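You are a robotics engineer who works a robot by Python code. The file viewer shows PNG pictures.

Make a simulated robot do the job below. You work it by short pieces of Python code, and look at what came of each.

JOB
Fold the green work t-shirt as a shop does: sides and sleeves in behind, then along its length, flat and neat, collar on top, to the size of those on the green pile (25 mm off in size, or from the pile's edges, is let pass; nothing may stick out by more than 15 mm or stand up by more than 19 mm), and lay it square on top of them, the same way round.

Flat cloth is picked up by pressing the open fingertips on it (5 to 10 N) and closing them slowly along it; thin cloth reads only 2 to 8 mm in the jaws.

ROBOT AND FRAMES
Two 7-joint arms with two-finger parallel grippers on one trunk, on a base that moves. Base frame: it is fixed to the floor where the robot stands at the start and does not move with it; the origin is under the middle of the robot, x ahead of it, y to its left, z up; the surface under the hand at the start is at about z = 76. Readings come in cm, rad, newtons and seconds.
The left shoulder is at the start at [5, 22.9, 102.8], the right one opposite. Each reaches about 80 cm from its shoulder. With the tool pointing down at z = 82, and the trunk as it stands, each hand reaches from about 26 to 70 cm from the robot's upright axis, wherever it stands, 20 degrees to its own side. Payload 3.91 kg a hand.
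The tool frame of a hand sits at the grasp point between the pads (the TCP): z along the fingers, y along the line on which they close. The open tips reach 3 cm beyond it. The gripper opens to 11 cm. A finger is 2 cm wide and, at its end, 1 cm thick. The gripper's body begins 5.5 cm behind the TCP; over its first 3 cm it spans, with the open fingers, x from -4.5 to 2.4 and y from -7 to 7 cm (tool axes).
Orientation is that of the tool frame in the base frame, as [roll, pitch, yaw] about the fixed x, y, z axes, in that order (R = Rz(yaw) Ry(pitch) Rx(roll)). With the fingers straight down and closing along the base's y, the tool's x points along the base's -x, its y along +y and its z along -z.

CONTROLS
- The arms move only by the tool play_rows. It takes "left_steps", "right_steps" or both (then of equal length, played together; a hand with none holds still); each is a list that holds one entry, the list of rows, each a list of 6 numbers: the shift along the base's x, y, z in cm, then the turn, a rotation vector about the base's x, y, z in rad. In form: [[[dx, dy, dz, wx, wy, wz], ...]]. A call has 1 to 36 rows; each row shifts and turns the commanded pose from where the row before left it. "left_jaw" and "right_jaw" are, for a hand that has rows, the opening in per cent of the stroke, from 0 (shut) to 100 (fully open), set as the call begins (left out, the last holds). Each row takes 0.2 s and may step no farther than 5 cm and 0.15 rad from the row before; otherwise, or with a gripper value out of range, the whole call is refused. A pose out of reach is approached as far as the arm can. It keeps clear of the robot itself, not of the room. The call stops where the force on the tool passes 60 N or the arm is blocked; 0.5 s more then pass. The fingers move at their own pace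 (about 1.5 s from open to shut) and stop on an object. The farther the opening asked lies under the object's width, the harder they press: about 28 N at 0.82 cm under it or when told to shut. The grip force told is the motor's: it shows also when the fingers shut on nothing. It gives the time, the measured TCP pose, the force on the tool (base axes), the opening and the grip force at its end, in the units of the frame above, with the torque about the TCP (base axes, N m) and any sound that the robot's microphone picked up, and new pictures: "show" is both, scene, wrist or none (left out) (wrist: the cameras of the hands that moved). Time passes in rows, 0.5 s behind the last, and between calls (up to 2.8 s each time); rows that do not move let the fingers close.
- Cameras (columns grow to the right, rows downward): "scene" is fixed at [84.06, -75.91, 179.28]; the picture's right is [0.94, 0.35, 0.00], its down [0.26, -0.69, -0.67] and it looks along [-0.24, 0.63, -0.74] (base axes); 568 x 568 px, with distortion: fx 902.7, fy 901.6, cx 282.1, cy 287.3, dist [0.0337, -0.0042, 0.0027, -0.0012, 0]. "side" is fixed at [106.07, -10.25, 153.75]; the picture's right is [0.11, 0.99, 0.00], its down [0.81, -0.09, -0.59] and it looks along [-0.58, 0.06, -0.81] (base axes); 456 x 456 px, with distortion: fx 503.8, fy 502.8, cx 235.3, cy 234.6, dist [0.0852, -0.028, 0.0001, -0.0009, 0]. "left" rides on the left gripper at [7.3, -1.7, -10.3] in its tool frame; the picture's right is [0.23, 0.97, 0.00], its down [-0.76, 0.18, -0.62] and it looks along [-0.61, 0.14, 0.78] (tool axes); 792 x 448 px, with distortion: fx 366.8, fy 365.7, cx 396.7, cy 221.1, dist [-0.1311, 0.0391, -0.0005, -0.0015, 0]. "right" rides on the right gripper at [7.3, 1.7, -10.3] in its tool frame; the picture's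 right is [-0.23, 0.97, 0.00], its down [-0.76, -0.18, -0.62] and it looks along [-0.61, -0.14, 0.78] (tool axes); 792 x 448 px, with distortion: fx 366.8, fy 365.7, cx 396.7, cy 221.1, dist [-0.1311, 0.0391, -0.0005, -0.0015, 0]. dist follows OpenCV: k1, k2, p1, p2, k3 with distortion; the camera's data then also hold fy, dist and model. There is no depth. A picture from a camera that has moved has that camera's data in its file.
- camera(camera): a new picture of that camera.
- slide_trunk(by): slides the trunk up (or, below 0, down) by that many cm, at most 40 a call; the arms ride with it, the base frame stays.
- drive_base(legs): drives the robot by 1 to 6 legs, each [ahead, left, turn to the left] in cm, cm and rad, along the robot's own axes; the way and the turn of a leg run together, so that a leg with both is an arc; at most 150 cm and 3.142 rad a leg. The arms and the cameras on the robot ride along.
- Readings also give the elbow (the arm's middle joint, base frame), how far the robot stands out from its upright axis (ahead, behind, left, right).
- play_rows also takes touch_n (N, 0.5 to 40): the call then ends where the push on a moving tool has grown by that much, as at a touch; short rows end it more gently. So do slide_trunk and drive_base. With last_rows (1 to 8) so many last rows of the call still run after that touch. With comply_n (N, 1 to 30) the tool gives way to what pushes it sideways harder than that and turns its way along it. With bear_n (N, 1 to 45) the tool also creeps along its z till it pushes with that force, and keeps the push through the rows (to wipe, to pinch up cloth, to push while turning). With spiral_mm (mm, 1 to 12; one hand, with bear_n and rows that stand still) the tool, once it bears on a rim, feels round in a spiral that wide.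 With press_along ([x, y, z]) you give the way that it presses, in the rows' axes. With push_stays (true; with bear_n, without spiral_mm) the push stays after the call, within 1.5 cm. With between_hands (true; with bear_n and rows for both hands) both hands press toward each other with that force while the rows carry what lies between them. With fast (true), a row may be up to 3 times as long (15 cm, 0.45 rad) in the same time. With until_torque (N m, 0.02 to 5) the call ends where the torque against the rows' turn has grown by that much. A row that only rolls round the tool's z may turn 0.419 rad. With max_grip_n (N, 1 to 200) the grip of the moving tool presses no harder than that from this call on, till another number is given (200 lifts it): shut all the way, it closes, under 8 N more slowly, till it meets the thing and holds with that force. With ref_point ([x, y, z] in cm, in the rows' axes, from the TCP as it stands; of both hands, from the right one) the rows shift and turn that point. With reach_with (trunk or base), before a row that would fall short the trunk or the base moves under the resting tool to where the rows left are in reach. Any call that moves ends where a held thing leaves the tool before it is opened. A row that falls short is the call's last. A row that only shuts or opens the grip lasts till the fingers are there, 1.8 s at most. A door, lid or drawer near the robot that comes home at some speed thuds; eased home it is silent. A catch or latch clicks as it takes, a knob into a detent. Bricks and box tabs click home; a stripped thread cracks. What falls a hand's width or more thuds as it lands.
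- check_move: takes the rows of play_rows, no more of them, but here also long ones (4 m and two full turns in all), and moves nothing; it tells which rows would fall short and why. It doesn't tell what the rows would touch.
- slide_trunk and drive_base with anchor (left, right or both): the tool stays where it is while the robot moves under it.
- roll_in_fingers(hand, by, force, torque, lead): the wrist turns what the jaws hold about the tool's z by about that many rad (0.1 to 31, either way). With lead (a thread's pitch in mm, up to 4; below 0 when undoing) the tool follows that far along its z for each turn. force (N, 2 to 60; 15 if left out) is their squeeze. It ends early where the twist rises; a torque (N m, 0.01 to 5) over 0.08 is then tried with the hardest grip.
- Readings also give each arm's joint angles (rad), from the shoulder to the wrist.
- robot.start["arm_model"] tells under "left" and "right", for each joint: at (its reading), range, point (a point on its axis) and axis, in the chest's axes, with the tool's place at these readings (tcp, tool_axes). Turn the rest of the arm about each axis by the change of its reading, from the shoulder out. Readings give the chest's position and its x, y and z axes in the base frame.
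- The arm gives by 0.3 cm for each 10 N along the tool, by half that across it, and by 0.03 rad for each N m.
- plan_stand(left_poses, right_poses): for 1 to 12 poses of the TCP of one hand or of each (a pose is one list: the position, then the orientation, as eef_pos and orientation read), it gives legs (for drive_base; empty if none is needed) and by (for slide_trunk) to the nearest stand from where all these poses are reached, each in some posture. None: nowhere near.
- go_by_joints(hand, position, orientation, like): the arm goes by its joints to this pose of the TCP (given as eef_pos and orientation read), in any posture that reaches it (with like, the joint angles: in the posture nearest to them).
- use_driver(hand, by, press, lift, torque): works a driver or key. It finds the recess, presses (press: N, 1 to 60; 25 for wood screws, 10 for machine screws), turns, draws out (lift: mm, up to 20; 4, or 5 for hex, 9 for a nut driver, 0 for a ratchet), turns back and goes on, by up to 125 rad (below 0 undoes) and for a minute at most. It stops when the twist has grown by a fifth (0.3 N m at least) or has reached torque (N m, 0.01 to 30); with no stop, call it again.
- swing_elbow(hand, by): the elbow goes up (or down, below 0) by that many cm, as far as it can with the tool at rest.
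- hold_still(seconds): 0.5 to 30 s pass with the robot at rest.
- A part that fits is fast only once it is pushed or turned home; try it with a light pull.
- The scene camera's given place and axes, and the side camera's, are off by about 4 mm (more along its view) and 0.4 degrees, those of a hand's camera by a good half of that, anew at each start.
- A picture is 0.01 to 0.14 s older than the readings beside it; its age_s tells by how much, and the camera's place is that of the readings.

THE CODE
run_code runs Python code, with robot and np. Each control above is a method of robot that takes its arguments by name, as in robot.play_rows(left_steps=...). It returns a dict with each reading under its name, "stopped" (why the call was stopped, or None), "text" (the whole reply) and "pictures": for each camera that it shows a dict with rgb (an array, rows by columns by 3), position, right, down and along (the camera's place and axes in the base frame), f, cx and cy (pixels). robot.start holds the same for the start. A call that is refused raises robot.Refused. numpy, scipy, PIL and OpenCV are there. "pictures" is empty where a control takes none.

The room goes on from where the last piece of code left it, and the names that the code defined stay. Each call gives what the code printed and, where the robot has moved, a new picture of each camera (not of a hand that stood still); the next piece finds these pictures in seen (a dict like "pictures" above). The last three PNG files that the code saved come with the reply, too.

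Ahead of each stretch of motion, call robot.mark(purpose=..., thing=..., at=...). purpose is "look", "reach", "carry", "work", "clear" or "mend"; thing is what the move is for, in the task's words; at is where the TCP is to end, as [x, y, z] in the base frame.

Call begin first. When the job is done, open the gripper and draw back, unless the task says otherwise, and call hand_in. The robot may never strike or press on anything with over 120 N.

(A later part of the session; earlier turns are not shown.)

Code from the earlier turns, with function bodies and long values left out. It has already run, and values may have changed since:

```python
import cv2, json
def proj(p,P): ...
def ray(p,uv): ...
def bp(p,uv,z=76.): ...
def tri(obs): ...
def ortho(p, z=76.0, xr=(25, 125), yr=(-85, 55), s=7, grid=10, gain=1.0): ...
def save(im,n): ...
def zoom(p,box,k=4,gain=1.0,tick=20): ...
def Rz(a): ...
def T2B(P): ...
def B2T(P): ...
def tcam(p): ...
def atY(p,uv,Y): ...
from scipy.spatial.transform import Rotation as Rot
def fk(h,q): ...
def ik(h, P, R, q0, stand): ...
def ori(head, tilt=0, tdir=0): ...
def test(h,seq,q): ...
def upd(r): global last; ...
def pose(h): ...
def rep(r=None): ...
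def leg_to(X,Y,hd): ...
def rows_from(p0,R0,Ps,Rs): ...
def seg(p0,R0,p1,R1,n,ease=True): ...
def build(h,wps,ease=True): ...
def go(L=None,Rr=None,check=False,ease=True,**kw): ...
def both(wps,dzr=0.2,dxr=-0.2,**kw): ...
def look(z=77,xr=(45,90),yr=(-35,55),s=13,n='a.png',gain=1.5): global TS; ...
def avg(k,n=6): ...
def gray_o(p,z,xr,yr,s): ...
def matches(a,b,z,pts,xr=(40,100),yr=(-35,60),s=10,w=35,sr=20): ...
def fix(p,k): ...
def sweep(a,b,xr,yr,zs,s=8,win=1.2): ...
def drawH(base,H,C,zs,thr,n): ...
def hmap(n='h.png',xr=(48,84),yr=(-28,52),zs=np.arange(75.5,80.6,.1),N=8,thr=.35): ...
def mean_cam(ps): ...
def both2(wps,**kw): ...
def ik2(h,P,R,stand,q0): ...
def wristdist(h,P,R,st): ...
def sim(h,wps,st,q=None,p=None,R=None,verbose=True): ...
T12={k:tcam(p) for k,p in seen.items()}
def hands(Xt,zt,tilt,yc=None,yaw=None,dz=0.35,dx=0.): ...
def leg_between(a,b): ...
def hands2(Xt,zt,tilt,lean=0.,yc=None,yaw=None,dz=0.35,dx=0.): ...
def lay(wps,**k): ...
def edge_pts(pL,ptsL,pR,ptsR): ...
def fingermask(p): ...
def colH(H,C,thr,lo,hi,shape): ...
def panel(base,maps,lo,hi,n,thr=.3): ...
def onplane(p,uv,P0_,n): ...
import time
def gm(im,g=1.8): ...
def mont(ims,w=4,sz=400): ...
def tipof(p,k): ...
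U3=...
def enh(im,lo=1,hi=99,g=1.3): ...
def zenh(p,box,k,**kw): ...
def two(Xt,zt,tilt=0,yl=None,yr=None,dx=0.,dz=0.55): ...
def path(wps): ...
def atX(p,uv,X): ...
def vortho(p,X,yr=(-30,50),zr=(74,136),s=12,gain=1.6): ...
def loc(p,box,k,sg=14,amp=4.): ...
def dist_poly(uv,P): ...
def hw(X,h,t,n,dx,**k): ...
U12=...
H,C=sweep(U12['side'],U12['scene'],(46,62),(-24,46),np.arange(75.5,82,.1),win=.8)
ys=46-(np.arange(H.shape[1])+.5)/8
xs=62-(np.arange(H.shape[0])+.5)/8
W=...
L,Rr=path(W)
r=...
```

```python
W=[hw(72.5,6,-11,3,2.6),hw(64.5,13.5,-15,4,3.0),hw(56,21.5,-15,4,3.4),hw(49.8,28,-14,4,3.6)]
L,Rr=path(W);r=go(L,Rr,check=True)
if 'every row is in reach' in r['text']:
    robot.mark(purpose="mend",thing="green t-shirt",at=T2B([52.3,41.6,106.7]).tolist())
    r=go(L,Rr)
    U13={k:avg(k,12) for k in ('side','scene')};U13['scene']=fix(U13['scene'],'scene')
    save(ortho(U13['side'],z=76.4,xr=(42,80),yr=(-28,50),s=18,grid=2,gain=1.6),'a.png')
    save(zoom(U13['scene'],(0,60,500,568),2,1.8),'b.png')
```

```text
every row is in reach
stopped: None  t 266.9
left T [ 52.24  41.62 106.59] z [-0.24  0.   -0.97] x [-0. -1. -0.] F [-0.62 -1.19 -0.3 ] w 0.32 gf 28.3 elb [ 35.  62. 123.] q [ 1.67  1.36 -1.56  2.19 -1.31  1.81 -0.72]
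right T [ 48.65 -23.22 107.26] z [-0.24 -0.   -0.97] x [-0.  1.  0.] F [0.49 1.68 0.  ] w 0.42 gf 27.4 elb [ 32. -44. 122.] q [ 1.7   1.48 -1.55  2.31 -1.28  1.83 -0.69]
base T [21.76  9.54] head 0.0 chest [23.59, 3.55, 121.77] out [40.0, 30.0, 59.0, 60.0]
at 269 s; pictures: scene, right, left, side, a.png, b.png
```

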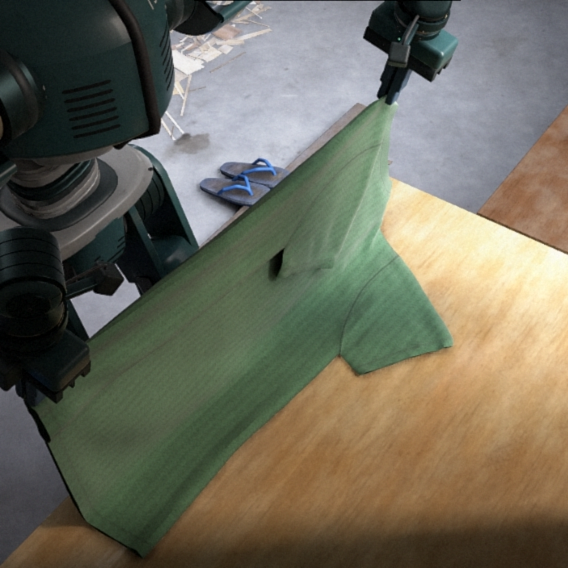

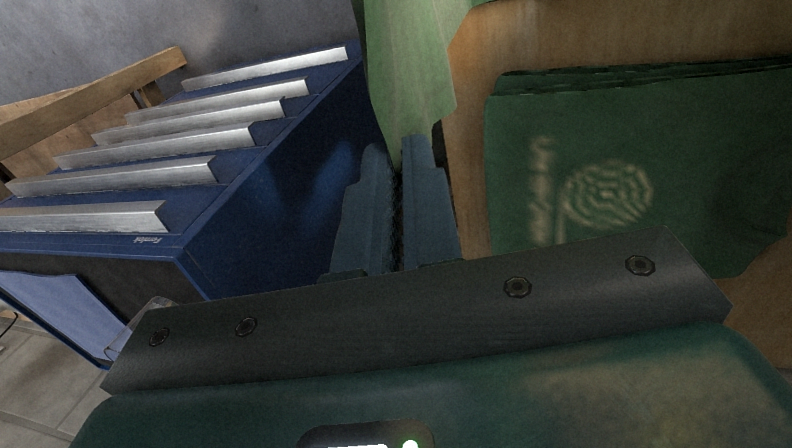

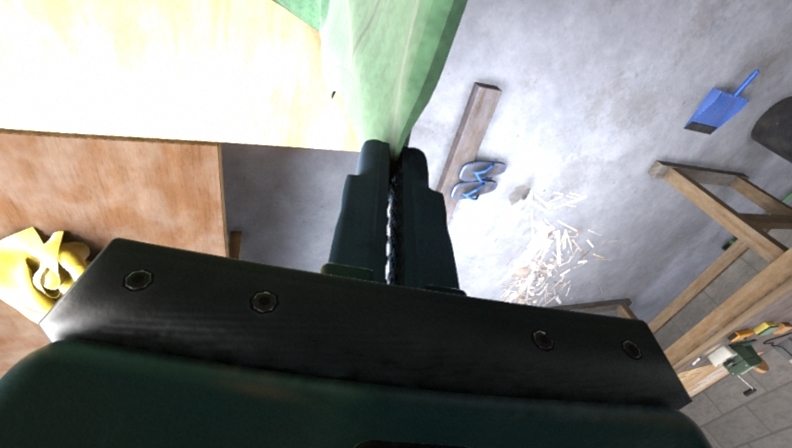

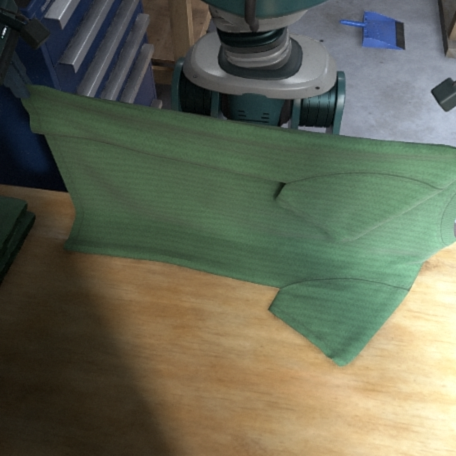

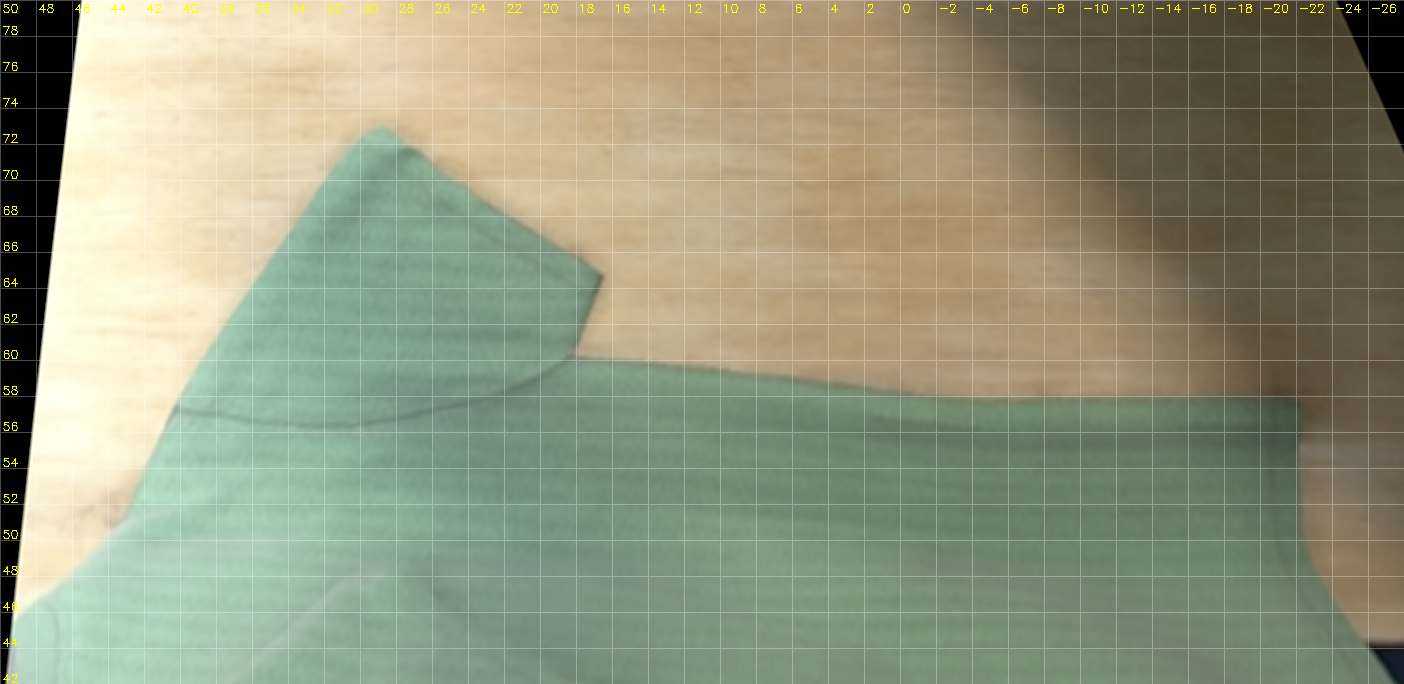

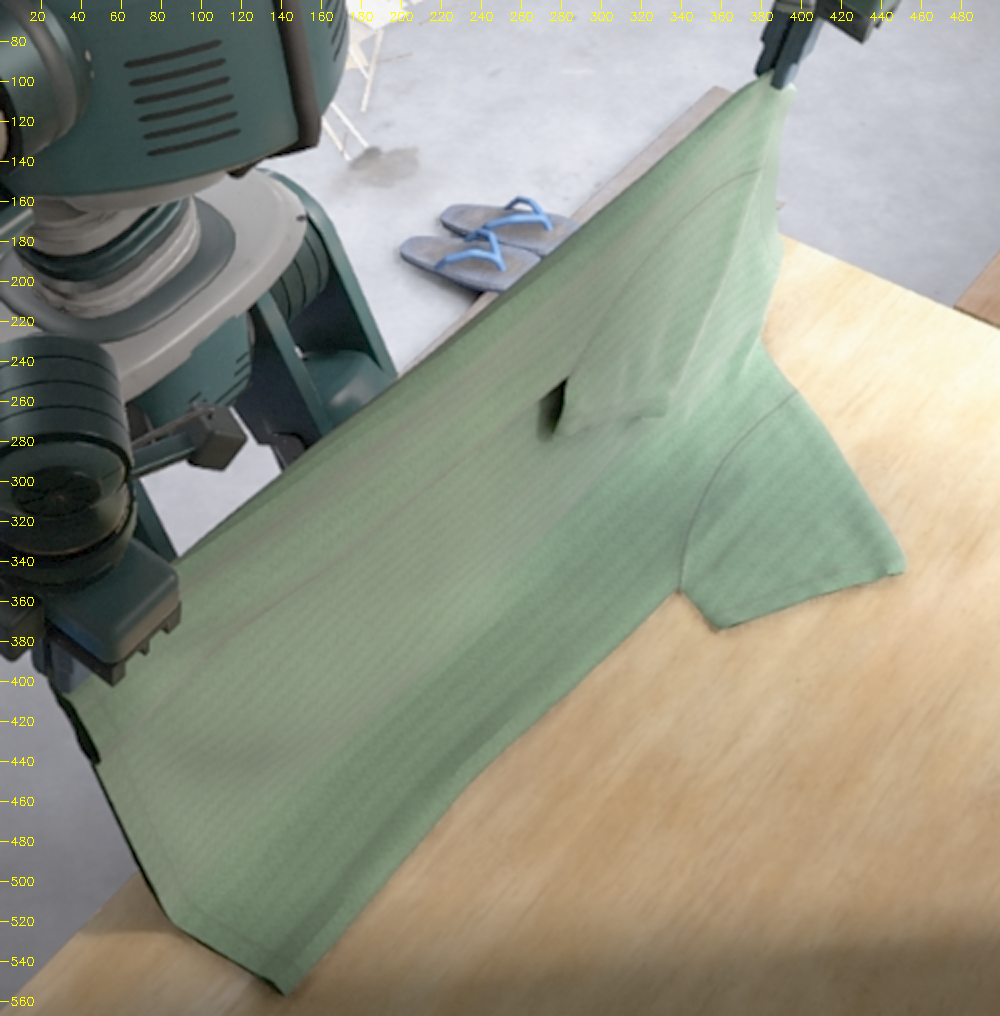

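```python
def hy(X,h,t,n,dx,dy,sl=0.): return hw(X,h,t,n,dx,yl=41.6+dy-sl/2,yr=-23.25+dy+sl/2)
W=[hy(48.9,25.2,-15,3,3.8,0),hy(49.8,24.1,-15,1,3.9,-.05),hy(52.8,23.2,-16,3,4.2,-.2,.05),hy(58.2,19.4,-18,4,4.8,-.5,.1),hy(61.7,15.2,-18,3,5.3,-.7,.15),hy(63.4,11.6,-18,3,5.6,-.8,.2),
   hy(70.6,7.4,-14,6,5.65,-1.15,.3),hy(72.8,4.4,-12,3,5.65,-1.25,.5),hy(73.7,1.6,-10,4,5.65,-1.3,.9)]
L,Rr=path(W);r=go(L,Rr,check=True)
if 'every row is in reach' in r['text']:
    robot.mark(purpose="work",thing="green t-shirt",at=T2B([77,39.9,80.3]).tolist())
    r=go(L,Rr)
    A1,H1,C1=hmap('h.png',xr=(42,82),N=10)
    save(ortho(A1['side'],z=77.2,xr=(42,82),yr=(-28,50),s=18,grid=2,gain=1.6),'a.png')
```

```text
every row is in reach
stopped: None  t 275.4
left T [77.18 39.83 80.31] z [-0.18 -0.   -0.98] x [-0. -1.  0.] F [-1.01 -0.47  0.2 ] w 0.32 gf 28.5 elb [ 54.  44. 112.] q [ 1.22  0.46 -1.71  0.69 -1.5   1.31 -1.35]
right T [ 71.36 -24.08  80.83] z [-0.17 -0.01 -0.98] x [ 0.    1.   -0.01] F [0.36 0.2  0.9 ] w 0.42 gf 27.9 elb [ 50. -33. 114.] q [ 1.24  0.74 -1.77  1.13 -1.55  1.25 -1.17]
base T [21.76  9.54] head 0.0 chest [23.58, 3.56, 121.84] out [64.0, 30.0, 41.0, 48.0]
at 275 s; pictures: scene, right, left, side, h.png, a.png
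```

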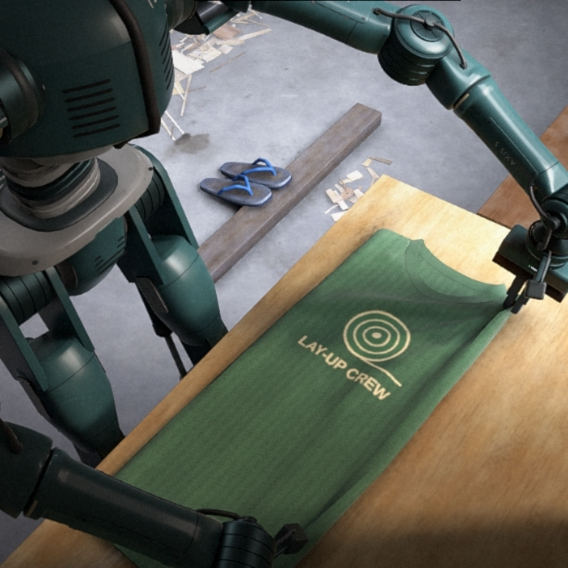

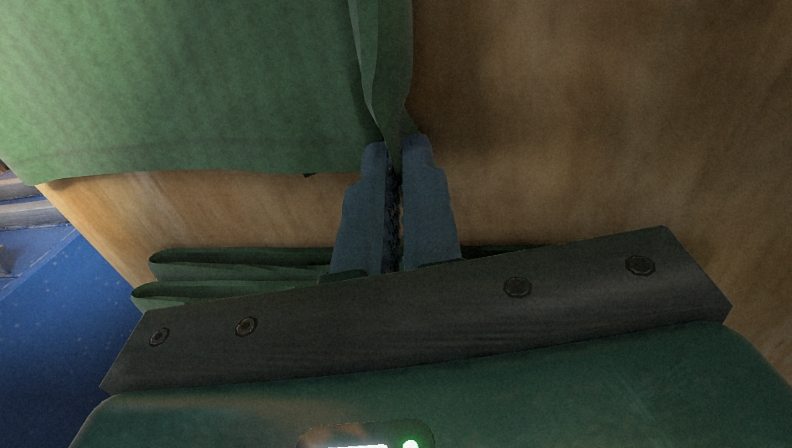

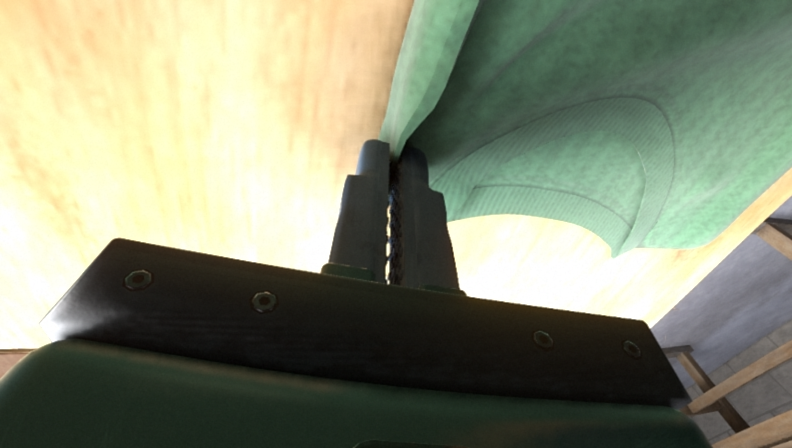

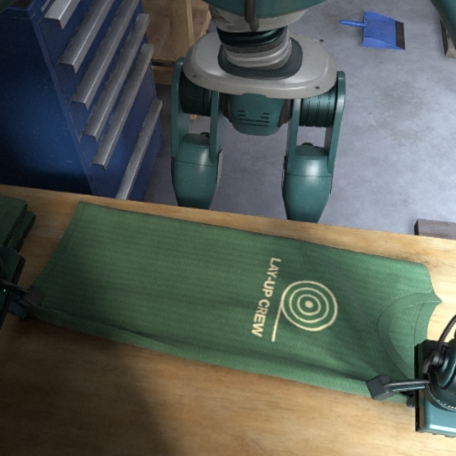

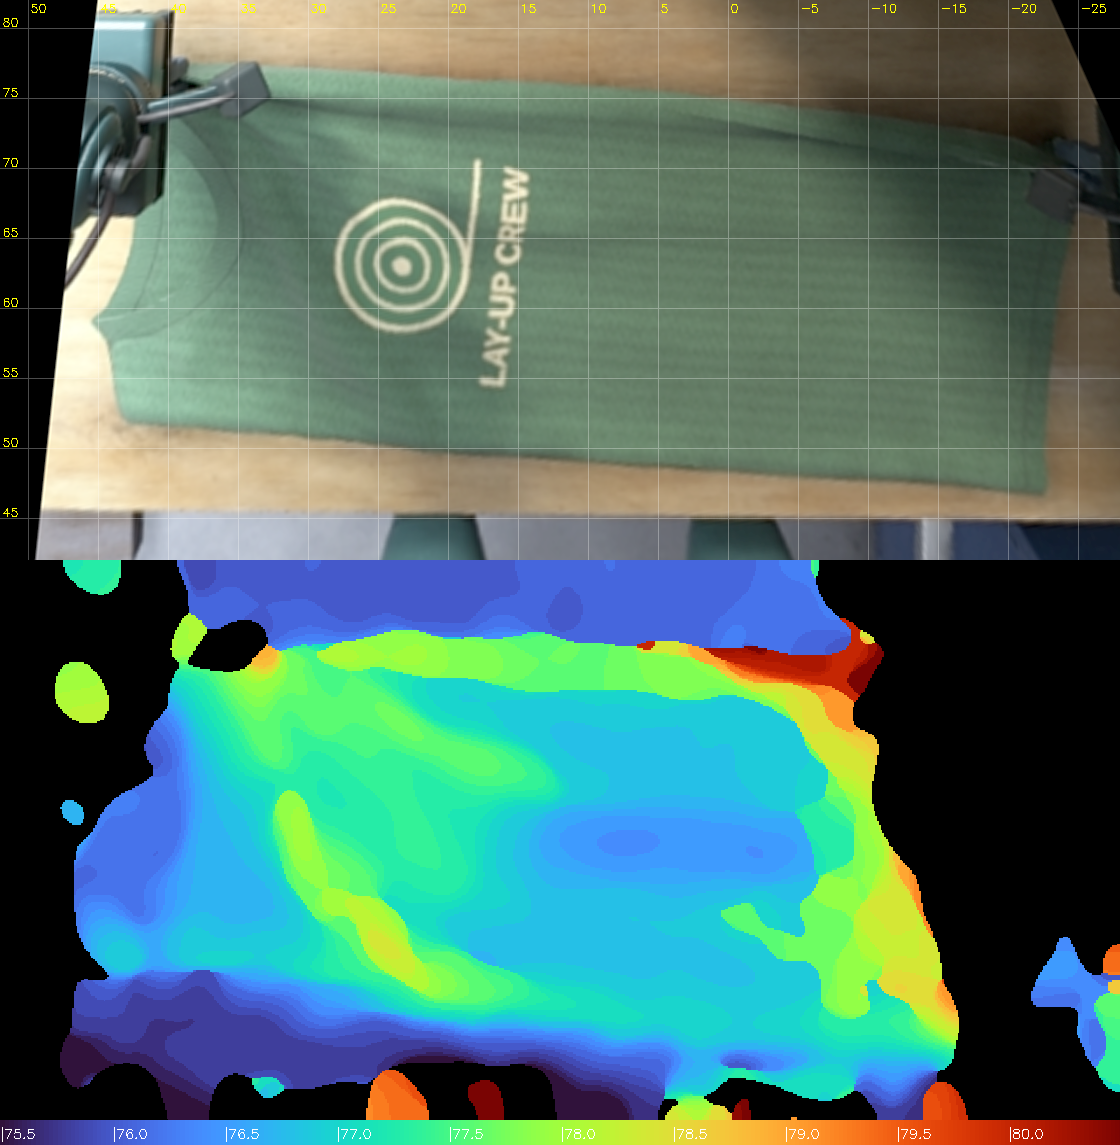

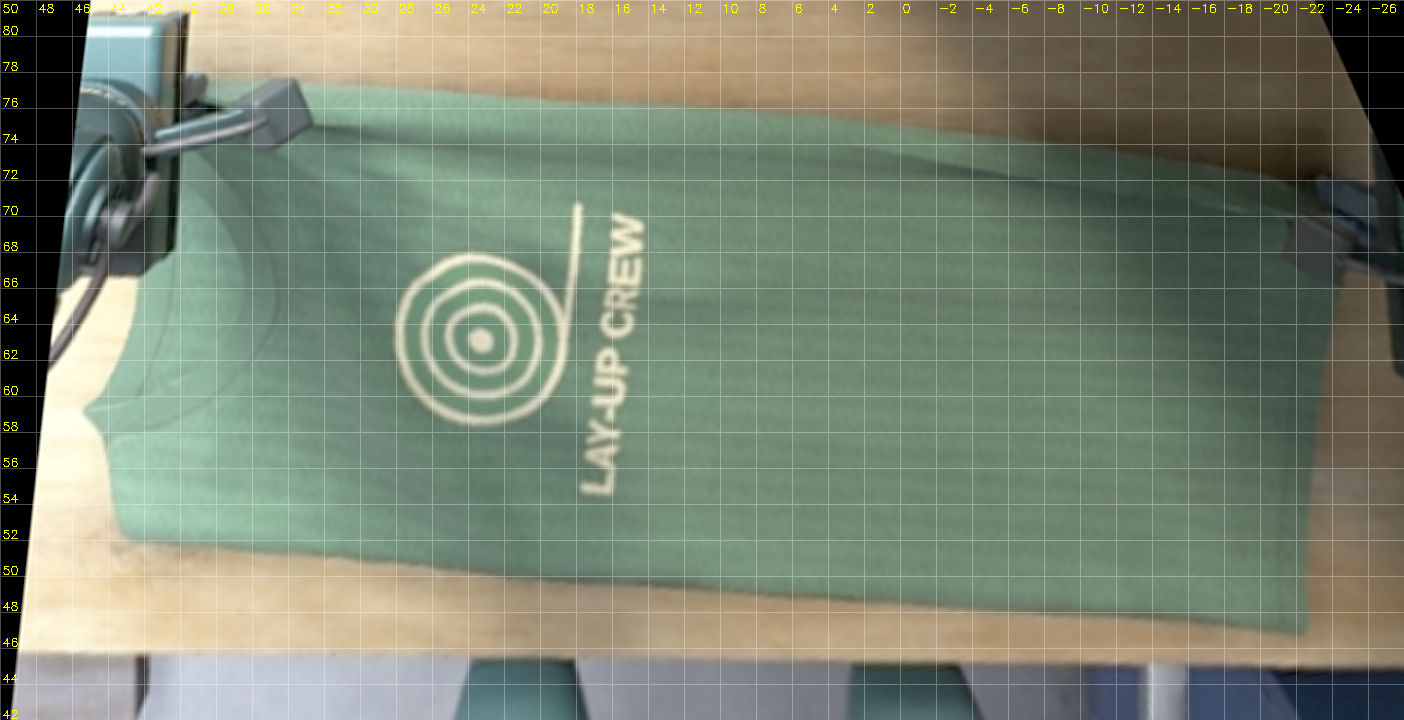

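```python
import scipy.sparse as sp, scipy.sparse.linalg as spl
from scipy.spatial import cKDTree
def mk(kind,d=1.33):
    if kind=='collar': poly=np.array([(-.1,-.1),(25.3,-.1),(25.3,7.2),(29.7,5.2),(38.3,18.4),(20.8,30.3),(9,34.6),(-.1,34)],np.float32)
    else: poly=np.array([(-.1,-.1),(25.4,-.1),(25.4,33.4),(-.1,33.4)],np.float32)
    nu,nv=31,28;idx=-np.ones((nu,nv),int);UV=[];cells=[]
    for i in range(nu-1):
        for j in range(nv-1):
            if cv2.pointPolygonTest(poly,(float((i+.5)*d),float((j+.5)*d)),False)>0: cells.append((i,j))
    for i,j in cells:
        for a,b in((i,j),(i+1,j),(i,j+1),(i+1,j+1)):
            if idx[a,b]<0: idx[a,b]=len(UV);UV.append((a*d,b*d))
    UV=np.array(UV);tr=[];E={}
    m=np.zeros(len(UV))
    for i,j in cells:
        a,b,c,e=idx[i,j],idx[i+1,j],idx[i+1,j+1],idx[i,j+1];m[[a,b,c,e]]+=d*d/4
        tr+=[(a,b,c),(a,c,e)] if (i+j)%2 else [(a,b,e),(b,c,e)]
        for p_,q_ in((a,b),(b,c),(c,e),(e,a),(a,c),(b,e)):k_=(min(p_,q_),max(p_,q_));E[k_]=E.get(k_,0)+.375
    ed={}
    for t in tr:
        for k_ in range(3):
            a,b,c=t[k_],t[(k_+1)%3],t[(k_+2)%3];ed.setdefault((min(a,b),max(a,b)),[]).append((a,b,c))
    Hg=np.array([(v[0][0],v[0][1],v[0][2],v[1][2]) for v in ed.values() if len(v)==2])
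    Es=np.array(list(E.keys()));ke=np.array(list(E.values()))
    return dict(UV=UV,idx=idx,tr=np.array(tr),E=Es,ke=ke,L=np.linalg.norm(UV[Es[:,0]]-UV[Es[:,1]],axis=1),H=Hg,kh=np.sum((UV[Hg[:,0]]-UV[Hg[:,1]])**2,1)/d/d,m=m,d=d)
def hinge(x,H,grad=True):
    x0,x1,x2,x3=[x[H[:,k]] for k in range(4)];e=x1-x0;l=np.linalg.norm(e,axis=1)[:,None];eh=e/l
    n1=np.cross(e,x2-x0);n2=np.cross(x3-x0,e);a1=np.sum(n1*n1,1)[:,None];a2=np.sum(n2*n2,1)[:,None]
    th=np.arctan2(np.sum(np.cross(n1,n2)*eh,1),np.sum(n1*n2,1))
    if not grad:return th
    g2=-l*n1/a1;g3=-l*n2/a2;t2=np.sum((x2-x0)*eh,1)[:,None]/l;t3=np.sum((x3-x0)*eh,1)[:,None]/l
    return th,np.stack([-(1-t2)*g2-(1-t3)*g3,-t2*g2-t3*g3,g2,g3],1)
def solve(kind,off,lean=0.,B=8.,K=6000.,uc=13.3,iters=160,depth=2.7,x=None,tmax=25,gz=-1):
    M=mk(kind);UV=M['UV'];n=len(UV);d=M['d'];u,v=UV.T
    x0=np.c_[np.where(u<uc-.01,.68,np.where(u>uc+.01,.23,.45)),uc-np.abs(u-uc),-v];x0[np.abs(u-uc)<.01,1]-=.02
    cl=(np.abs(x0[:,1]-(uc-off))<=1.0)&(v<=depth)
    tg=x0.copy();c0=np.array([uc-off,-1.3]);a=np.radians(lean);Rm=np.array([[np.cos(a),np.sin(a)],[-np.sin(a),np.cos(a)]])
    tg[cl,1:]=(x0[cl,1:]-c0)@Rm.T+c0
    Wt=np.zeros((n,3));Wt[cl]=2e4;Wt[u==0,1]=2e4;Wt[(v==0)&~cl,0]=300
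    if x is None:x=x0.copy();x[:,0]+=np.where(u<=uc,1,0)*v*.03
    Es,Hg=M['E'],M['H'];body=np.where(u<uc-1)[0];flap=np.where(u>uc+1)[0]
    c0_=M['idx'][0];c1_=M['idx'][1];ok=(c0_>=0)&(c1_>=0);c0_,c1_=c0_[ok],c1_[ok]
    tb=np.where((v==0)&(u<uc))[0];tf=np.where((v==0)&(u>uc+.1))[0];kc=40.
    def contacts(x):
        N=np.zeros((n,3));t=M['tr'];fn=np.cross(x[t[:,1]]-x[t[:,0]],x[t[:,2]]-x[t[:,0]])
        for k in range(3):np.add.at(N,t[:,k],fn)
        N/=np.linalg.norm(N,axis=1)[:,None];N*=-1 if N[body,0].mean()<0 else 1
        q=x[flap].copy();sg=np.where(q[:,1]<0,-1,1);q[:,1]*=sg
        dd,j=cKDTree(x[body][:,1:]).query(q[:,1:]);j=body[j];k=(dd<d*.8)&(N[j,0]>.5)
        return flap[k],j[k],N[j[k]],sg[k],tb[np.abs(x[tf,1][:,None]-x[tb,1][None]).argmin(1)]
    def ev(x,C,hess=False):
        dv=x[Es[:,1]]-x[Es[:,0]];l=np.linalg.norm(dv,axis=1);ks=K*M['ke'];r=l-M['L']
        f,j,N,sg,jt=C;Ns=N*np.c_[np.ones(len(f)),sg,np.ones(len(f))]
        gap=np.minimum(np.sum(x[j]*N,1)-np.sum(x[f]*Ns,1)-.43,0);g0=np.minimum(x[:,0]-.22,0);gt=np.maximum(x[tf,2]-x[jt,2],0);sy=x[c1_,0]-x[c0_,0]
        if hess: th,G=hinge(x,Hg)
        else: th=hinge(x,Hg,False)
        En=.5*np.sum(ks*r*r)+.5*B*np.sum(M['kh']*th*th)-gz*np.sum(M['m']*x[:,2])+.5*np.sum(Wt*(x-tg)**2)+.5*kc*(gap@gap+g0@g0)+250*gt@gt+B/d/d*sy@sy
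        if not hess:return En
        def J(ids,vals):
            m_,k_=ids.shape;return sp.csr_matrix((vals.ravel(),(np.repeat(np.arange(m_),k_*3),(ids[:,:,None]*3+np.arange(3)).ravel())),shape=(m_,3*n))
        t=dv/l[:,None];Je=J(Es,np.stack([-t,t],1));Jh=J(Hg,G);act=gap<0
        Jc=J(np.c_[j,f][act],np.stack([N,-Ns],1)[act]);ez=np.tile([0,0,1.],(len(tf),1));at=gt>0
        Jt=J(np.c_[tf,jt][at],np.stack([ez,-ez],1)[at]);ex=np.tile([1.,0,0],(len(c0_),1));Js=J(np.c_[c1_,c0_],np.stack([ex,-ex],1))
        g=Je.T@(ks*r)+Jh.T@(B*M['kh']*th)+(Wt*(x-tg)).ravel()+kc*(Jc.T@gap[act])+500*(Jt.T@gt[at])+2*B/d/d*(Js.T@sy)
        g[2::3]-=gz*M['m'];g[0::3]+=kc*g0
        dg=Wt.copy();dg[:,0]+=kc*(g0<0);tau=np.maximum(ks*r/l,0)
        D=sp.csr_matrix((np.r_[-np.ones(len(Es)),np.ones(len(Es))],(np.r_[np.arange(len(Es)),np.arange(len(Es))],np.r_[Es[:,0],Es[:,1]])),shape=(len(Es),n))
        Hs=Je.T@sp.diags(ks)@Je+Jh.T@sp.diags(B*M['kh'])@Jh+kc*Jc.T@Jc+500*Jt.T@Jt+2*B/d/d*Js.T@Js+sp.diags(dg.ravel())+sp.kron(D.T@sp.diags(tau)@D,sp.eye(3))
        return En,g,Hs
    t0=time.time()
    for it in range(iters):
        C=contacts(x);En,g,Hs=ev(x,C,True);dx=spl.spsolve((Hs+sp.eye(3*n)*.02).tocsc(),-g).reshape(-1,3)
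        s=min(2.,.4/np.abs(dx).max())
        while ev(x+s*dx,C)>En and s>1e-3:s*=.5
        x=x+s*dx
        if time.time()-t0>tmax:break
    M['x']=x;M['it']=it;M['step']=s*np.abs(dx).max();return M
def report(M,uc=13.3):
    x=M['x'];idx=M['idx'];d=M['d'];out=[]
    for v in (8,16,24,29):
        j=int(round(v/d));r=idx[:,j];r=r[r>=0];y=x[r,1];k=y.argmax();k=min(max(k,1),len(r)-2)
        ua=(k+.5*(y[k-1]-y[k+1])/(y[k-1]-2*y[k]+y[k+1]))*d
        kf=min(16,len(r)-1);out.append('v%d apex %+.1f flap %+.1f y %.1f loop %.1f'%(v,ua-uc,(kf*d+y[kf])/2-uc,y.max(),np.ptp(x[r[6:15],0])))
    print(' | '.join(out),'it',M['it'],'step %.3f'%M['step'])
t0=time.time();Ma=solve('collar',2.7,iters=300);report(Ma);print(time.time()-t0)
```

```text
v8 apex +0.3 flap +0.7 y 13.0 loop 2.6 | v16 apex +1.2 flap +1.4 y 13.4 loop 3.4 | v24 apex +1.7 flap +1.8 y 13.9 loop 4.0 | v29 apex +2.0 flap +2.1 y 14.1 loop 4.2 it 299 step 0.019
7.147829532623291
at 275 s; pictures: none, as the robot has not moved
```

```python
RES={}
for kind in ('collar','hem'):
    for off in (2.66,5.32,6.65,7.98,9.31):
        M_=solve(kind,off,iters=450,tmax=9);RES[kind,off]=M_;print(kind,off,end=': ');report(M_)
```

```text
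collar 2.66: v8 apex +0.3 flap +0.7 y 13.0 loop 2.6 | v16 apex +1.2 flap +1.4 y 13.4 loop 3.4 | v24 apex +1.7 flap +1.8 y 13.9 loop 4.0 | v29 apex +2.0 flap +2.1 y 14.1 loop 4.2 it 309 step 0.019
collar 5.32: v8 apex +0.1 flap +0.3 y 12.8 loop 2.4 | v16 apex +0.3 flap +0.5 y 12.7 loop 3.4 | v24 apex +0.6 flap +0.7 y 12.6 loop 4.2 | v29 apex +0.7 flap +0.8 y 12.6 loop 4.5 it 366 step 0.004
collar 6.65: v8 apex +0.1 flap +0.1 y 12.8 loop 2.3 | v16 apex +0.2 flap +0.2 y 12.5 loop 3.3 | v24 apex +0.3 flap +0.3 y 12.4 loop 4.1 | v29 apex +0.4 flap +0.4 y 12.3 loop 4.5 it 366 step 0.000
collar 7.98: v8 apex +0.1 flap -0.0 y 12.7 loop 2.3 | v16 apex +0.1 flap +0.0 y 12.3 loop 3.3 | v24 apex +0.2 flap +0.0 y 12.0 loop 4.0 | v29 apex +0.2 flap +0.0 y 11.9 loop 4.5 it 354 step 0.000
collar 9.31: v8 apex +0.0 flap -0.1 y 12.5 loop 2.5 | v16 apex +0.1 flap -0.2 y 12.0 loop 3.4 | v24 apex +0.2 flap -0.2 y 11.5 loop 4.1 | v29 apex +0.2 flap -0.3 y 11.3 loop 4.5 it 351 step 0.000
hem 2.66: v8 apex +0.2 flap +0.2 y 12.9 loop 2.1 | v16 apex +0.4 flap +0.3 y 12.7 loop 3.0 | v24 apex +0.6 flap +0.5 y 12.6 loop 3.8 | v29 apex +0.8 flap +0.6 y 12.7 loop 4.3 it 411 step 0.000
hem 5.32: v8 apex +0.1 flap -0.0 y 12.7 loop 2.2 | v16 apex +0.1 flap -0.0 y 12.3 loop 3.2 | v24 apex +0.1 flap -0.0 y 12.0 loop 4.0 | v29 apex +0.2 flap -0.0 y 11.9 loop 4.5 it 412 step 0.000
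hem 6.65: v8 apex +0.1 flap -0.1 y 12.6 loop 2.3 | v16 apex +0.1 flap -0.1 y 12.1 loop 3.3 | v24 apex +0.1 flap -0.2 y 11.7 loop 4.1 | v29 apex +0.1 flap -0.2 y 11.5 loop 4.6 it 449 step 0.000
hem 7.98: v8 apex +0.0 flap -0.1 y 12.4 loop 2.5 | v16 apex +0.1 flap -0.3 y 11.8 loop 3.5 | v24 apex +0.0 flap -0.4 y 11.3 loop 4.3 | v29 apex +0.0 flap -0.5 y 10.9 loop 4.8 it 445 step 0.000
hem 9.31: v8 apex +0.0 flap -0.2 y 12.2 loop 2.7 | v16 apex +0.0 flap -0.5 y 11.3 loop 3.9 | v24 apex -0.0 flap -0.7 y 10.5 loop 4.9 | v29 apex -0.1 flap -0.9 y 10.1 loop 5.3 it 418 step 0.000
at 275 s; pictures: none, as the robot has not moved
```

```python
for B_,K_,dp in ((5,1500,1.4),(10,600,2.7)):
    for off in (2.66,5.32,6.65,7.98):
        M_=solve('collar',off,B=B_,K=K_,depth=dp,iters=400,tmax=8);RES['c',B_,off]=M_;print(B_,K_,off,end=': ');report(M_)
im=np.full((760,1300,3),255,np.uint8)
for c_,off in enumerate((2.66,6.65,7.98)):
  for r_,kind in enumerate(('collar','hem')):
    M_=RES[kind,off];x=M_['x']
    for k,v in enumerate((8,16,29)):
        r=M_['idx'][:,int(round(v/1.33))];r=r[r>=0]
        cv2.polylines(im,[np.c_[c_*430+200+x[r,1]*14,r_*380+110+k*120-x[r,0]*14].astype(np.int32)],False,(0,0,0),2)
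        cv2.line(im,(c_*430+200,r_*380+20+k*120),(c_*430+200,r_*380+110+k*120),(255,0,0),1)
save(im,'a.png')
```

```text
5 1500 2.66: v8 apex +2.2 flap +1.7 y 13.3 loop 3.1 | v16 apex +3.5 flap +3.2 y 15.1 loop 3.4 | v24 apex +4.9 flap +4.7 y 16.7 loop 2.7 | v29 apex +5.7 flap +5.6 y 17.7 loop 1.8 it 348 step 0.001
5 1500 5.32: v8 apex +0.4 flap +0.7 y 12.7 loop 3.4 | v16 apex +1.4 flap +1.4 y 13.3 loop 3.8 | v24 apex +1.9 flap +2.0 y 13.8 loop 4.1 | v29 apex +2.2 flap +2.2 y 14.2 loop 4.2 it 328 step 0.000
5 1500 6.65: v8 apex +0.2 flap +0.3 y 12.7 loop 2.5 | v16 apex +0.5 flap +0.7 y 12.6 loop 3.4 | v24 apex +0.8 flap +1.0 y 12.8 loop 3.9 | v29 apex +1.0 flap +1.1 y 12.9 loop 4.2 it 324 step 0.009
5 1500 7.98: v8 apex +0.1 flap +0.1 y 12.6 loop 2.5 | v16 apex +0.3 flap +0.3 y 12.3 loop 3.3 | v24 apex +0.5 flap +0.5 y 12.2 loop 3.8 | v29 apex +0.6 flap +0.6 y 12.2 loop 4.1 it 306 step 0.000
10 600 2.66: v8 apex +1.6 flap +1.5 y 13.3 loop 2.8 | v16 apex +3.4 flap +3.1 y 14.9 loop 3.5 | v24 apex +4.9 flap +4.7 y 16.5 loop 2.7 | v29 apex +6.0 flap +5.7 y 17.5 loop 2.0 it 329 step 0.000
10 600 5.32: v8 apex +0.7 flap +0.6 y 12.5 loop 3.0 | v16 apex +1.5 flap +1.3 y 13.3 loop 3.7 | v24 apex +2.2 flap +2.1 y 13.9 loop 4.1 | v29 apex +2.6 flap +2.5 y 14.5 loop 4.3 it 333 step 0.000
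10 600 6.65: v8 apex +0.4 flap +0.3 y 12.4 loop 2.9 | v16 apex +1.0 flap +0.7 y 12.7 loop 3.6 | v24 apex +1.4 flap +1.2 y 13.2 loop 4.1 | v29 apex +1.6 flap +1.5 y 13.5 loop 4.4 it 302 step 0.000
10 600 7.98: v8 apex +0.2 flap +0.0 y 12.1 loop 2.9 | v16 apex +0.7 flap +0.3 y 12.0 loop 3.7 | v24 apex +1.0 flap +0.6 y 12.3 loop 4.2 | v29 apex +1.2 flap +0.7 y 12.5 loop 4.4 it 303 step 0.000
at 275 s; pictures: a.png
```

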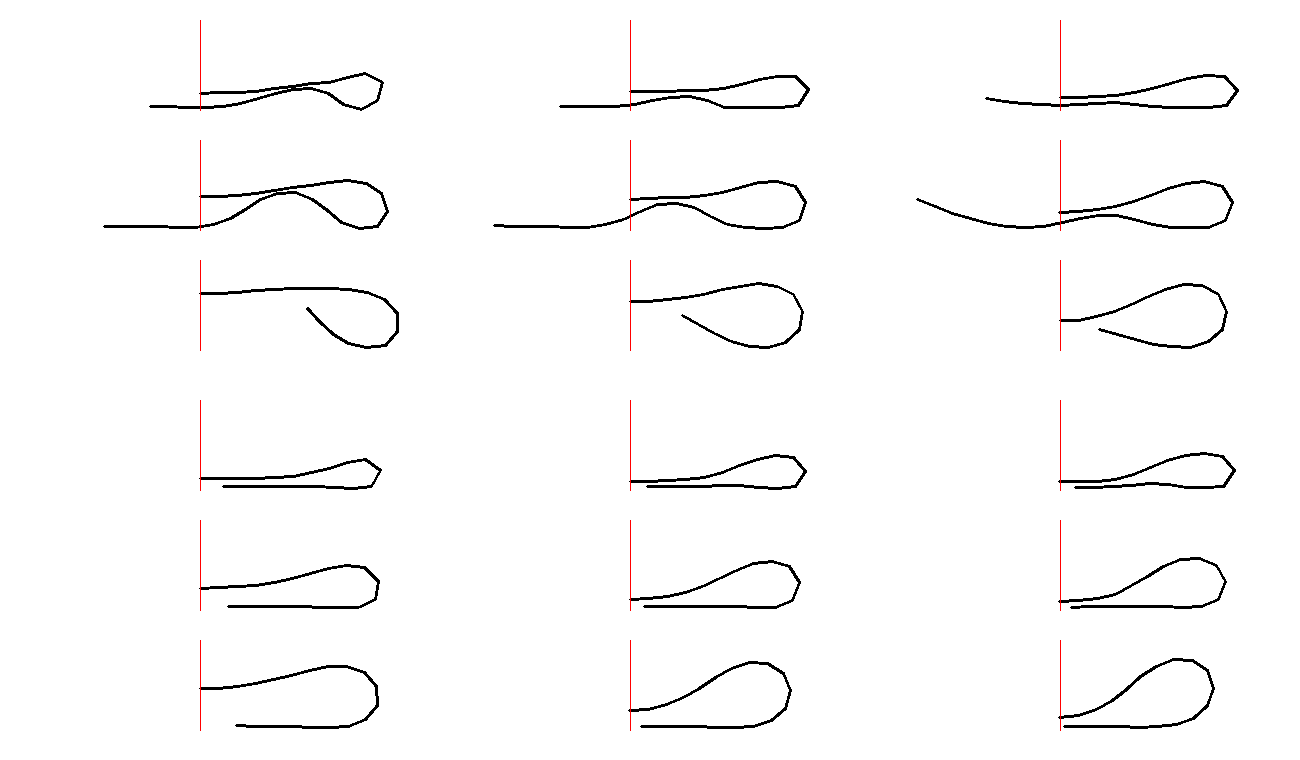

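```python
def midp(c,hd,s,ll,lr,zt,tilt=0.,dz=.5):
    # c: centre (X,Y); hd: heading of tool x (from left hand to right hand); ll/lr: outward lean of the bodies; tilt about the fold axis
    out=[];e=np.array([np.cos(np.radians(hd)),np.sin(np.radians(hd)),0]);R0=ori(hd,tilt,hd+90)
    for sg,ln,z in((-1,ll,zt),(1,-lr,zt+dz)):
        Q=R0@Rot.from_rotvec([0,np.radians(ln),0]).as_matrix();tip=np.array([c[0],c[1],z])+sg*s/2*e
        out.append((tip-3*Q[:,2],Q))
    return out
for s_,ll,lr in ((12,0,0),(12,10,0),(12,15,0),(12,20,0),(12,15,8),(12,20,8),(13.5,15,0),(11,20,8)):
    a,b=midp((62.6,9.6),-4.5,s_,ll,lr,77)
    a0,b0=midp((62.6,9.6),-4.5,24,ll,lr,86)
    r=robot.check_move(left_steps=[build('left',[((68,30,92),ori(-50),1),(a0[0],a0[1],1),(a[0],a[1],3)],False)],right_steps=[build('right',[((73,-10,92),ori(45),1),(b0[0],b0[1],1),(b[0],b[1],3)],False)])
    print(s_,ll,lr,r['text'])
```

```text
12 0 0 every row is in reach
12 10 0 every row is in reach
12 15 0 every row is in reach
12 20 0 every row is in reach
12 15 8 every row is in reach
12 20 8 every row is in reach
13.5 15 0 every row is in reach
11 20 8 every row is in reach
at 275 s; pictures: scene, side
```

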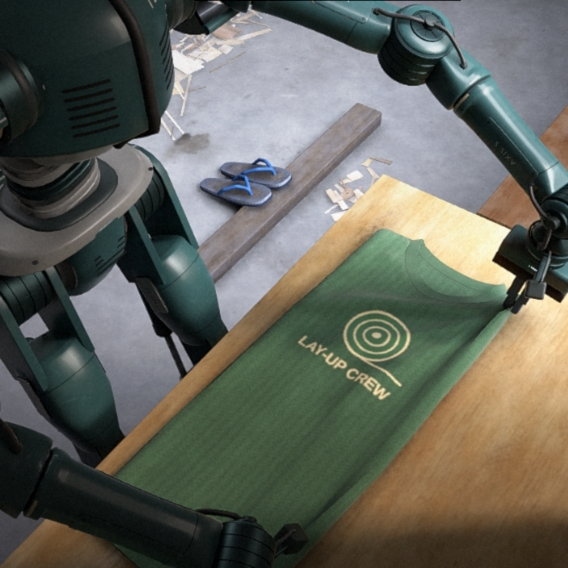

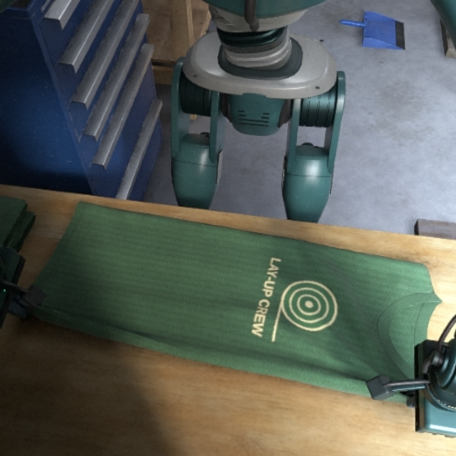

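```python
for s_,ll,lr in ((9,0,0),(6,0,0),(3,0,0)):
    a,b=midp((62.6,9.6),-4.5,s_,ll,lr,77)
    a0,b0=midp((62.6,9.6),-4.5,24,ll,lr,86)
    r=robot.check_move(left_steps=[build('left',[((68,30,92),ori(-50),1),(a0[0],a0[1],1),(a[0],a[1],3)],False)],right_steps=[build('right',[((73,-10,92),ori(45),1),(b0[0],b0[1],1),(b[0],b[1],3)],False)])
    print(s_,ll,lr,r['text'])
def toolview(p,pc,k,yplane=0.,s=22,xr=(-14,16),zr=(-34,5)):
    # picture p resampled on the tool's x-z plane (hand k as it stood in picture pc)
    tip,R=tipof(pc,k);tcp=tip-3*R[:,2]
    xs=xr[0]+(np.arange(int((xr[1]-xr[0])*s))+.5)/s;zs=zr[0]+(np.arange(int((zr[1]-zr[0])*s))+.5)/s
    X,Zz=np.meshgrid(xs,zs);P=tcp+X[...,None]*R[:,0]+Zz[...,None]*R[:,2]+yplane*R[:,1]
    uv=proj(p,P).astype(np.float32);im=gm(cv2.remap(np.ascontiguousarray(p['rgb']),uv[...,0],uv[...,1],cv2.INTER_CUBIC),2.4);ov=im.copy()
    for x in range(xr[0],xr[1],2):
        c=int((x-xr[0])*s);cv2.line(ov,(c,0),(c,im.shape[0]),(255,255,255),1);[cv2.putText(i_,str(x),(c+2,12),0,.4,(255,255,0),1) for i_ in(im,ov)]
    for z in range(zr[0],zr[1],2):
        c=int((z-zr[0])*s);cv2.line(ov,(0,c),(im.shape[1],c),(255,255,255),1);[cv2.putText(i_,str(z),(2,c-2),0,.4,(255,255,0),1) for i_ in(im,ov)]
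    print('view dir in tool axes',R.T@(tcp-10*R[:,2]-p['position'])/np.linalg.norm(tcp-10*R[:,2]-p['position']))
    return cv2.addWeighted(im,.75,ov,.25,0)
save(np.hstack([toolview(fix(T12['scene'],'scene'),T12['right'],'right'),toolview(U3['side'],U3['left'],'left')]),'a.png')
save(zoom(T12['scene'],(100,150,520,470),3,2.4),'b.png')
```

```text
9 0 0 right hand would fall short: row 5 (row 5: the arm would meet the other arm; short by 1.5 cm and 0.0 rad; another posture of the arm reaches the last pose; with reach_with the robot looks for a place from which the rows are in reach)
6 0 0 right hand would fall short: row 5 (row 5: the arm would meet the other arm; short by 3.6 cm and 0.0 rad; another posture of the arm reaches the last pose; with reach_with the robot looks for a place from which the rows are in reach)
3 0 0 left hand would fall short: row 5 (row 5: the arm would meet the other arm; short by 1.9 cm and 0.0 rad; another posture of the arm reaches the last pose; with reach_with the robot looks for a place from which the rows are in reach)
right hand would fall short: row 4, 5 (row 4: the arm would meet the other arm; short by 0.7 cm and 0.0 rad; another posture of the arm reaches the last pose; with reach_with the robot looks for a place from which the rows are in reach)
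view dir in tool axes [-0.25 -0.58  0.78]
view dir in tool axes [0.35 0.62 0.71]
at 275 s; pictures: scene, side, a.png, b.png
```

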